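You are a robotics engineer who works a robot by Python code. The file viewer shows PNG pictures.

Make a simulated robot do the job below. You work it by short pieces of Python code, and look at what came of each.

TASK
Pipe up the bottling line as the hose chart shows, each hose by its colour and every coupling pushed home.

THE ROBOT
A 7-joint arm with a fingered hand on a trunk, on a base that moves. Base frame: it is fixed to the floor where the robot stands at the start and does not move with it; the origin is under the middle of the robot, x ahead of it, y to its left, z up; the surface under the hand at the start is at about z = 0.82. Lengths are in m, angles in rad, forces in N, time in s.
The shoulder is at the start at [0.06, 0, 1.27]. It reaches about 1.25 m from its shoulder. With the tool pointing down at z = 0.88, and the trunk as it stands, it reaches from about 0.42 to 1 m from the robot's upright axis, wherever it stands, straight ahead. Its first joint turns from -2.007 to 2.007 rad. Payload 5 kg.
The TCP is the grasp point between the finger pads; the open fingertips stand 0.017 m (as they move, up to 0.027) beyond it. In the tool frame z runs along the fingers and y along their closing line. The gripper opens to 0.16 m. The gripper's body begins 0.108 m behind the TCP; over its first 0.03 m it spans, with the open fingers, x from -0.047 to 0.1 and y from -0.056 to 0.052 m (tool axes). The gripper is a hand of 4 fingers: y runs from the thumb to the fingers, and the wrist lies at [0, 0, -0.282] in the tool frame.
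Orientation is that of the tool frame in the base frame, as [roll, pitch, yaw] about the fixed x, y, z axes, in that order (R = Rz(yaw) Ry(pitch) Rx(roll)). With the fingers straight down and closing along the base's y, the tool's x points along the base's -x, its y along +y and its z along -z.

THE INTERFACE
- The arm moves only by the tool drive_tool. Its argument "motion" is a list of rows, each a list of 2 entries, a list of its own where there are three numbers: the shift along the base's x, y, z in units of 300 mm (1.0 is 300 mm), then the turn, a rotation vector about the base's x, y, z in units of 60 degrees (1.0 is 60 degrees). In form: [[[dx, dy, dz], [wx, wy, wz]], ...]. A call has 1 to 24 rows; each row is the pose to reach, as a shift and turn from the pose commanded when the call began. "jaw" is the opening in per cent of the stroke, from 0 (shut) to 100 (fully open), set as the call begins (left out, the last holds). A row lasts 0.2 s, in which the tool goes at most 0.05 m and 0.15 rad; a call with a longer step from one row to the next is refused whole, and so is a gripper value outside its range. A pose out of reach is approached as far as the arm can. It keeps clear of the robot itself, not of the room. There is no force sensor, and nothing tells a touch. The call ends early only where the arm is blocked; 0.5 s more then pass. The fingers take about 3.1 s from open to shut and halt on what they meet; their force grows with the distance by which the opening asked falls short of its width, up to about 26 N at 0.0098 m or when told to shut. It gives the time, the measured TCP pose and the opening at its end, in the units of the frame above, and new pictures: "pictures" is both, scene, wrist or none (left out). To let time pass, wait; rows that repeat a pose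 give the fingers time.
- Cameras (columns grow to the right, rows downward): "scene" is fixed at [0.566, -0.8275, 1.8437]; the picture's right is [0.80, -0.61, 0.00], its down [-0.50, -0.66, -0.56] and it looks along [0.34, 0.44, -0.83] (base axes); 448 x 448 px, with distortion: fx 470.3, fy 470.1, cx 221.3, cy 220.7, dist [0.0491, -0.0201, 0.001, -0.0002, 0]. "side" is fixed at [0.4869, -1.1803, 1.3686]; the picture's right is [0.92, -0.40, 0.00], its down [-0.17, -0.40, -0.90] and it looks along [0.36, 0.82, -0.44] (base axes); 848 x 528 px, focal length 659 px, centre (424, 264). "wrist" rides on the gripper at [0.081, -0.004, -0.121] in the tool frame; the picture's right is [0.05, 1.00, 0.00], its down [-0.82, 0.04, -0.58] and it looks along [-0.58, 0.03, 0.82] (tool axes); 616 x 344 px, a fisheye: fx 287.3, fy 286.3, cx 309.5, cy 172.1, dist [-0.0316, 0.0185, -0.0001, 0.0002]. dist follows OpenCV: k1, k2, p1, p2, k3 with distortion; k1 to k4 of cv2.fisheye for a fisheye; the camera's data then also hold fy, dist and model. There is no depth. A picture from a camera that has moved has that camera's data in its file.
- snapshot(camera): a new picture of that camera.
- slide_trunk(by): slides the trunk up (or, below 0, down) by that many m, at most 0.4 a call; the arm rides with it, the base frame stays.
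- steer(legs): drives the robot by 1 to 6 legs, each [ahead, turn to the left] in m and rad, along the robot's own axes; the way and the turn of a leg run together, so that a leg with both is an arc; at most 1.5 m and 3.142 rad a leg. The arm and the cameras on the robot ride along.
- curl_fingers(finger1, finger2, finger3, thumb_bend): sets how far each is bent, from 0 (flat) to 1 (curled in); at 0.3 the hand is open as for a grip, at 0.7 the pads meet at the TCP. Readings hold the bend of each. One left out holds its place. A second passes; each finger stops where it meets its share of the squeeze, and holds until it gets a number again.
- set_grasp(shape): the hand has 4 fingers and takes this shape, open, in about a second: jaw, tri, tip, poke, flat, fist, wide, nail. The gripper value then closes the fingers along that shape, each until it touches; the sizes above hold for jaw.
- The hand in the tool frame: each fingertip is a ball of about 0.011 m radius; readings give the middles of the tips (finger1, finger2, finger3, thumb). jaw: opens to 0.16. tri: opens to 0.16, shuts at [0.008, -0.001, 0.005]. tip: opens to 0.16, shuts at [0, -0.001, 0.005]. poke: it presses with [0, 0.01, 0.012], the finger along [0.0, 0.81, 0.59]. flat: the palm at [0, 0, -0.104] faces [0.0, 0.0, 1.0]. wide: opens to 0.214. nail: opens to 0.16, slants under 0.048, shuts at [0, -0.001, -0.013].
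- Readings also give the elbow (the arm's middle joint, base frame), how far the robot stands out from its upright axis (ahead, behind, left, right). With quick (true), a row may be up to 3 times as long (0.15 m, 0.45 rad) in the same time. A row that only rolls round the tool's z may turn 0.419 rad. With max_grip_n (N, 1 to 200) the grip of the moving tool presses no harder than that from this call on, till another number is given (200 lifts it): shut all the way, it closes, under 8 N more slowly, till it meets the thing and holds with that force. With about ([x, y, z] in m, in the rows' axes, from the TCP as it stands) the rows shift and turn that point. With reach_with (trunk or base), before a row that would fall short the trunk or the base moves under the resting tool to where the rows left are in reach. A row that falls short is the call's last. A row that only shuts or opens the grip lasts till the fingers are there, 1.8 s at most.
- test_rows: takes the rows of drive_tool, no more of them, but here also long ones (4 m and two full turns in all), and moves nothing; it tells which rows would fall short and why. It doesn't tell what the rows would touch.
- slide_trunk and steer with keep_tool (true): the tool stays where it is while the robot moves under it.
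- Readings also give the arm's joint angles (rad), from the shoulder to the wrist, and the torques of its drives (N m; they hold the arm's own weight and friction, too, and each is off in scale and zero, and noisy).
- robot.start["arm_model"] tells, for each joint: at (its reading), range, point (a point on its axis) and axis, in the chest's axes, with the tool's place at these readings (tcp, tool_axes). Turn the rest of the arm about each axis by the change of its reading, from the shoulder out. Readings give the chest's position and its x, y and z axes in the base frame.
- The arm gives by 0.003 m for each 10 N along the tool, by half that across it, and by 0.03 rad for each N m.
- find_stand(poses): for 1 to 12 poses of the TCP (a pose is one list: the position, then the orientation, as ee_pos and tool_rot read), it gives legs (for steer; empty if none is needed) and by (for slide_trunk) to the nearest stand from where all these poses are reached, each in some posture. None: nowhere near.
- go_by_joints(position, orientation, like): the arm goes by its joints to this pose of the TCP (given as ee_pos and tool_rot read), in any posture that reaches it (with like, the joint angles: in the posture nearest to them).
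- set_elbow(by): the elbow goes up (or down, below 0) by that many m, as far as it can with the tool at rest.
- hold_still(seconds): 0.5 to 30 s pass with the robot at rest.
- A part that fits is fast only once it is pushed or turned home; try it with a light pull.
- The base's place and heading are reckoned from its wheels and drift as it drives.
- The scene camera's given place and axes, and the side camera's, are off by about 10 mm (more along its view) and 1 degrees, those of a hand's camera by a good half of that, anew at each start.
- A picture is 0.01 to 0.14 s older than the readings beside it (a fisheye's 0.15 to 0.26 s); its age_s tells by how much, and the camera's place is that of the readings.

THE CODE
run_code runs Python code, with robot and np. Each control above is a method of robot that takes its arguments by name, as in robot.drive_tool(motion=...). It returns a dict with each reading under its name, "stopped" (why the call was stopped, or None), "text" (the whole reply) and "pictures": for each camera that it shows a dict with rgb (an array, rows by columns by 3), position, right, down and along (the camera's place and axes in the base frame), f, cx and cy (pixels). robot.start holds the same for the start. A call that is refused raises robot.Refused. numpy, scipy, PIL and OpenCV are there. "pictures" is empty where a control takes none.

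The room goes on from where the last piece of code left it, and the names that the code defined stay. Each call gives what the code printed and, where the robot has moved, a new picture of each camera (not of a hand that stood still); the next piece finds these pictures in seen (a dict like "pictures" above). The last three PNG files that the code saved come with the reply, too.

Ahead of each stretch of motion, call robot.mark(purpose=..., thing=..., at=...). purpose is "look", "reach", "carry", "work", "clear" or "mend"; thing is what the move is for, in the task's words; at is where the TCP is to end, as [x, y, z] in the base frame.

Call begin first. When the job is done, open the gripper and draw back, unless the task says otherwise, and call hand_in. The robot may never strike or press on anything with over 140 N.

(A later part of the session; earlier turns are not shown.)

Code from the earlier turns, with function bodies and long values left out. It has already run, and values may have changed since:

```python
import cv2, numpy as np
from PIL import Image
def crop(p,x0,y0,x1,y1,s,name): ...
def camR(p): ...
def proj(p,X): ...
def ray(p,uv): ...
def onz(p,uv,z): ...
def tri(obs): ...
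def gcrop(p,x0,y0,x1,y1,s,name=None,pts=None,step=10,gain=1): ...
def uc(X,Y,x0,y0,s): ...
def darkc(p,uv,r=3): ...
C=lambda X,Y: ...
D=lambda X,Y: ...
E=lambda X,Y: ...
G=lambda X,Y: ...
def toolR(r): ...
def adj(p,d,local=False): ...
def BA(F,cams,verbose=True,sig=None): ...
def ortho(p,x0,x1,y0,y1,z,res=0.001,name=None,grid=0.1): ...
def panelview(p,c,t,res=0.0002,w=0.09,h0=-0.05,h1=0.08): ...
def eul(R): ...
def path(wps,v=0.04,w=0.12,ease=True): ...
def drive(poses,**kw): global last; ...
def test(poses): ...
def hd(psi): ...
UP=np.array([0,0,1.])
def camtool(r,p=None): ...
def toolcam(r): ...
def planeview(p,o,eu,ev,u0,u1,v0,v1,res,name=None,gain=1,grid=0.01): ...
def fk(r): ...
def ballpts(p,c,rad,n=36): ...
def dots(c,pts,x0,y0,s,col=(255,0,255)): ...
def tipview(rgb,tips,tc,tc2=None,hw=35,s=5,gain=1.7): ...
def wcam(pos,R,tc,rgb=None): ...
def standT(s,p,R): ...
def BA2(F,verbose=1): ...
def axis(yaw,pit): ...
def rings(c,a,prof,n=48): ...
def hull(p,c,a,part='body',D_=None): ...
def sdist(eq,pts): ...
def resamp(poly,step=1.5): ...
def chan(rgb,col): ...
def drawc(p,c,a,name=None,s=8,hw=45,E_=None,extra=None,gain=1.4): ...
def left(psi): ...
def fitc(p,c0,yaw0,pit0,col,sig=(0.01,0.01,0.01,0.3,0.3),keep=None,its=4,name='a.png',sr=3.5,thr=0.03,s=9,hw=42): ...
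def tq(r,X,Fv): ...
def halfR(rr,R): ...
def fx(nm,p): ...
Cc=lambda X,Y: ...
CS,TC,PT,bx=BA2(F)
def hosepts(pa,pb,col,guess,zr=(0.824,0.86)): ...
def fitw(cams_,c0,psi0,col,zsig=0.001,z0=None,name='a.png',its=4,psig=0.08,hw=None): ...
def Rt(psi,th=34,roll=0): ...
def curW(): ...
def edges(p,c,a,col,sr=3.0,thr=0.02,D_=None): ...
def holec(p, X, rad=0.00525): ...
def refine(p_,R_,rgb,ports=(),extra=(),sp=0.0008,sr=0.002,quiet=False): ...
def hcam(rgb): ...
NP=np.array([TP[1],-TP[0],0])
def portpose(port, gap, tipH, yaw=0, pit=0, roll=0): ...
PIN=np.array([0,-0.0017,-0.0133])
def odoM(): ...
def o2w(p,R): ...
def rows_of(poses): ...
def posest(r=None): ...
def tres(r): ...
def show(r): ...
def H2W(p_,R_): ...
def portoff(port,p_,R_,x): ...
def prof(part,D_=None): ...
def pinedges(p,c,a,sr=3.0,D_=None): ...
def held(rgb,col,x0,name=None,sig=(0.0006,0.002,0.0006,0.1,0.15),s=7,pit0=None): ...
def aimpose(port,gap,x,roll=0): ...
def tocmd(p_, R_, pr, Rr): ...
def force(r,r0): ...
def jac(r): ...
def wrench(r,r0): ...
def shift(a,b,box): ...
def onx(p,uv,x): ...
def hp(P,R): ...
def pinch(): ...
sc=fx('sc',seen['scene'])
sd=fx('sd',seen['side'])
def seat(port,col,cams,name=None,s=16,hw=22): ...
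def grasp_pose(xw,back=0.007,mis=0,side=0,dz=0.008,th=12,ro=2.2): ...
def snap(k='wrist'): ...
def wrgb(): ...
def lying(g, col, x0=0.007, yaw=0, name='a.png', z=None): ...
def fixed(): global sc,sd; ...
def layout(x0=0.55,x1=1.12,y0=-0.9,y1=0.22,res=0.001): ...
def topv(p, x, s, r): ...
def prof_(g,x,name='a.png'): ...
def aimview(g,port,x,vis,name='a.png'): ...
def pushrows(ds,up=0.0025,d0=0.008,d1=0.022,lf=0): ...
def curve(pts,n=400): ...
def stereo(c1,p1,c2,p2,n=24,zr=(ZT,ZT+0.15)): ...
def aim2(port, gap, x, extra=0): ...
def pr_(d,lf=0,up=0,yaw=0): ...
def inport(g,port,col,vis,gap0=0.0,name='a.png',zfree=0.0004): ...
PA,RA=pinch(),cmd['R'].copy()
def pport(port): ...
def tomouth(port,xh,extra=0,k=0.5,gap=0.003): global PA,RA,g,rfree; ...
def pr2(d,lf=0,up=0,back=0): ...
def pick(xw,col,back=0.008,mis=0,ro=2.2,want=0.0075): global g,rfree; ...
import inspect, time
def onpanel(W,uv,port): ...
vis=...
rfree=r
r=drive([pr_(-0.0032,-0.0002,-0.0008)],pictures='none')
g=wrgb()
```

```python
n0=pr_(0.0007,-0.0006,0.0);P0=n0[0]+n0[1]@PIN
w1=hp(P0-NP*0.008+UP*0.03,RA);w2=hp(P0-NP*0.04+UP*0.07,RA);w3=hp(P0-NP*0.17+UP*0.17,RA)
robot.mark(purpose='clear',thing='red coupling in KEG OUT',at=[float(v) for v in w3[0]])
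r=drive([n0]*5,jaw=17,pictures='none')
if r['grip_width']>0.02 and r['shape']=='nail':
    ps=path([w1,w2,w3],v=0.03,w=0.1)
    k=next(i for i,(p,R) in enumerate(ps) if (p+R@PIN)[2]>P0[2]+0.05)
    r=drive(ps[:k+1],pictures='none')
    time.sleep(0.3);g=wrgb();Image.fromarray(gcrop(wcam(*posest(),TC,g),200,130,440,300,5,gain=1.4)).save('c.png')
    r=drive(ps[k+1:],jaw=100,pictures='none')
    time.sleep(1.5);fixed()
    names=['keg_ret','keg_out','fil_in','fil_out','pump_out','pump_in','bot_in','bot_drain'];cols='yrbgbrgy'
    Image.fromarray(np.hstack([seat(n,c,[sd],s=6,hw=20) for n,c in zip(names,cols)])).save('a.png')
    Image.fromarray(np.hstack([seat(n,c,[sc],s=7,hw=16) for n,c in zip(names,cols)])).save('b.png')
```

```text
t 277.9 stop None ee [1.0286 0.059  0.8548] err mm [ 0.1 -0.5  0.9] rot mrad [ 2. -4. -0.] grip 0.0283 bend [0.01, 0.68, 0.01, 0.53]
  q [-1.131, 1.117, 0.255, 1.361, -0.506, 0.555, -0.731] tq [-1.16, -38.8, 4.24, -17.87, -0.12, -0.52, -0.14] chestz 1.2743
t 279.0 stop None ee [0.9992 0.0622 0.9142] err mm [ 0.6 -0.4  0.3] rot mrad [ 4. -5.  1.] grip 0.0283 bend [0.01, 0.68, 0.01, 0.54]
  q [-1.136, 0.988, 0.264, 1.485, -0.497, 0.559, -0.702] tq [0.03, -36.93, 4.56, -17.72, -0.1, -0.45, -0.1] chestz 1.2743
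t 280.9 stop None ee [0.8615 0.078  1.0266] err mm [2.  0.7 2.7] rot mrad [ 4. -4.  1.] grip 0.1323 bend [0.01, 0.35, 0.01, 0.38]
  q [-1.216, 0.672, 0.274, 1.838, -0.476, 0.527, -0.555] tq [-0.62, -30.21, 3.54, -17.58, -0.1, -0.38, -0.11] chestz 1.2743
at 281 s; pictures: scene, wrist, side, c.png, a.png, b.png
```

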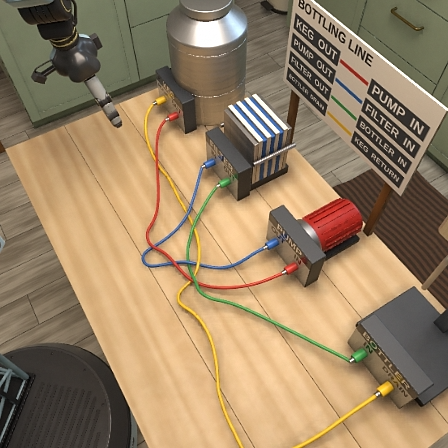

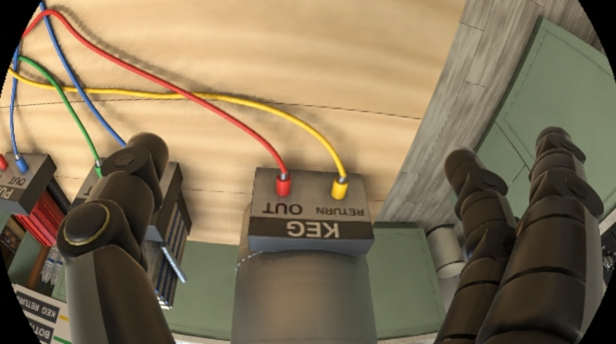

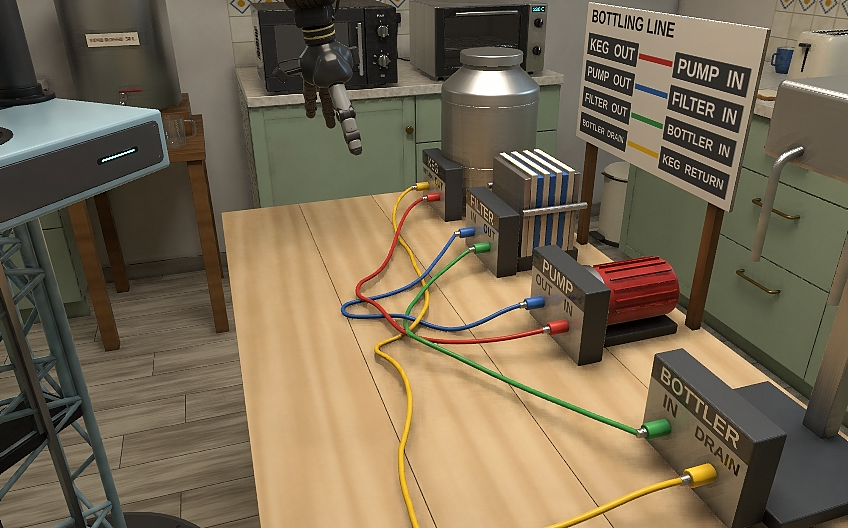

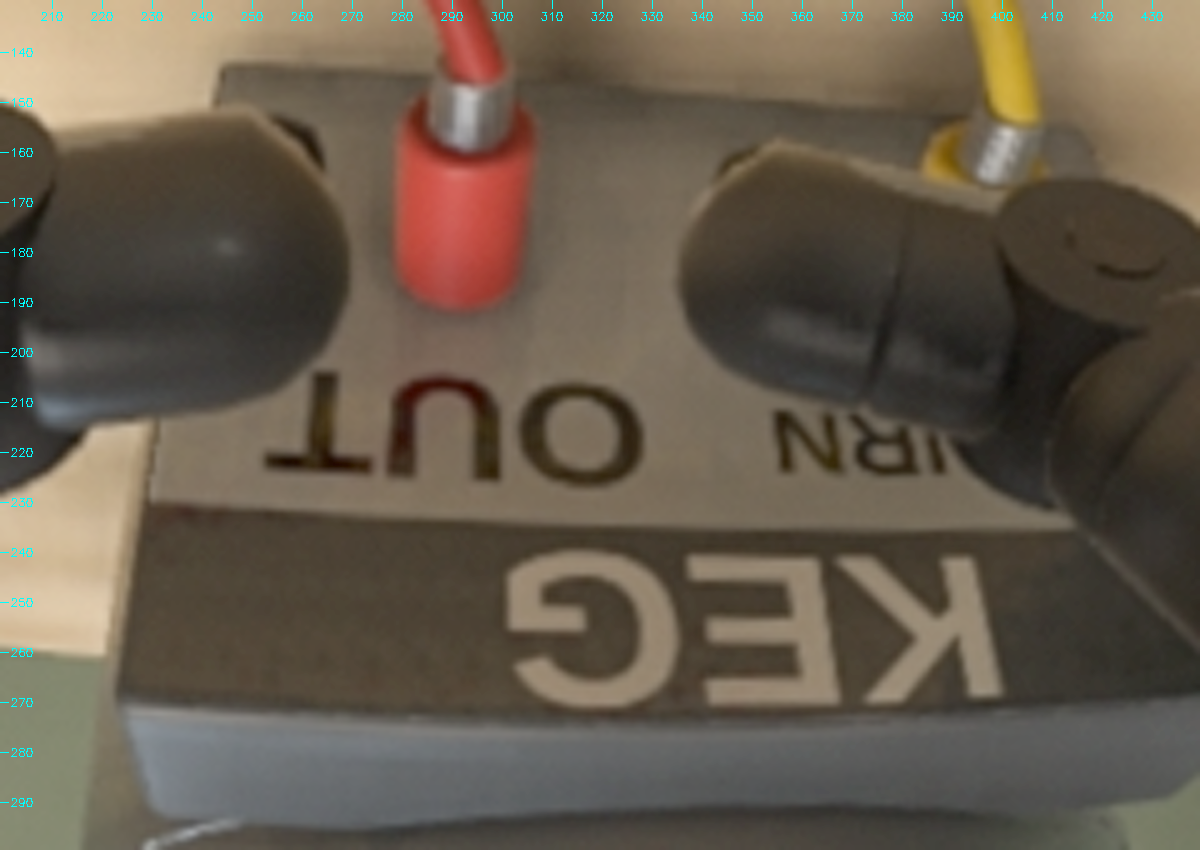

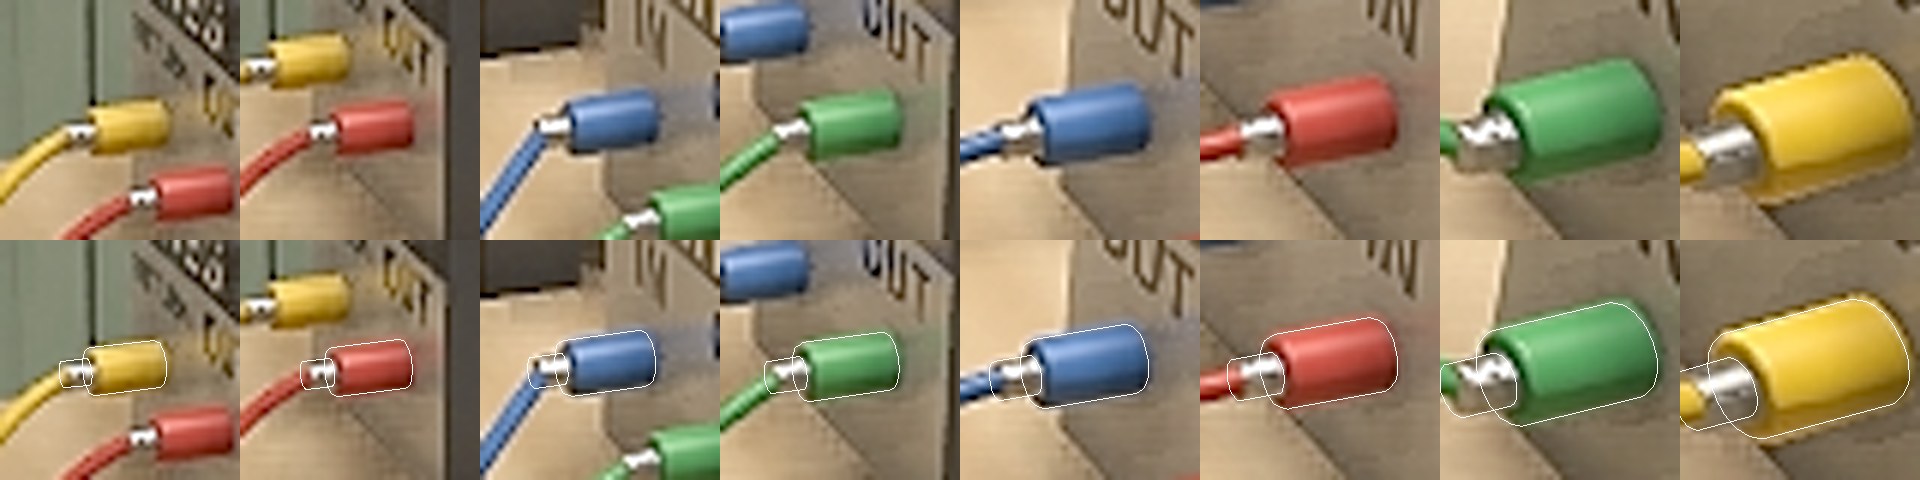

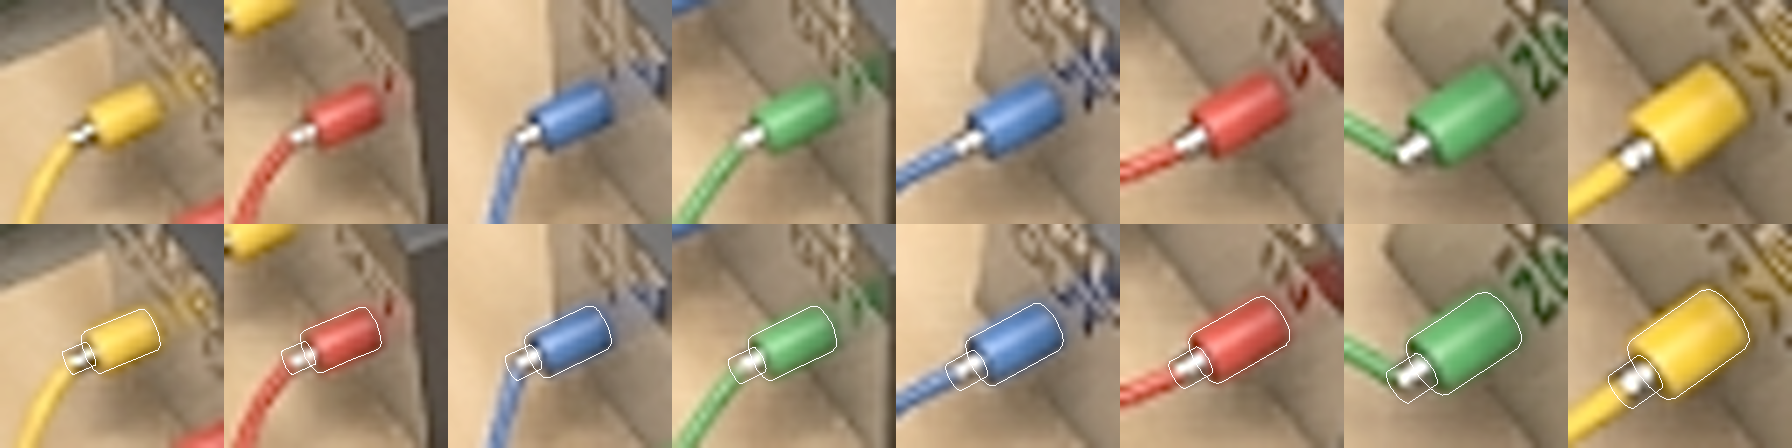

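Request:
hand_in()

```text
Handed in.
```

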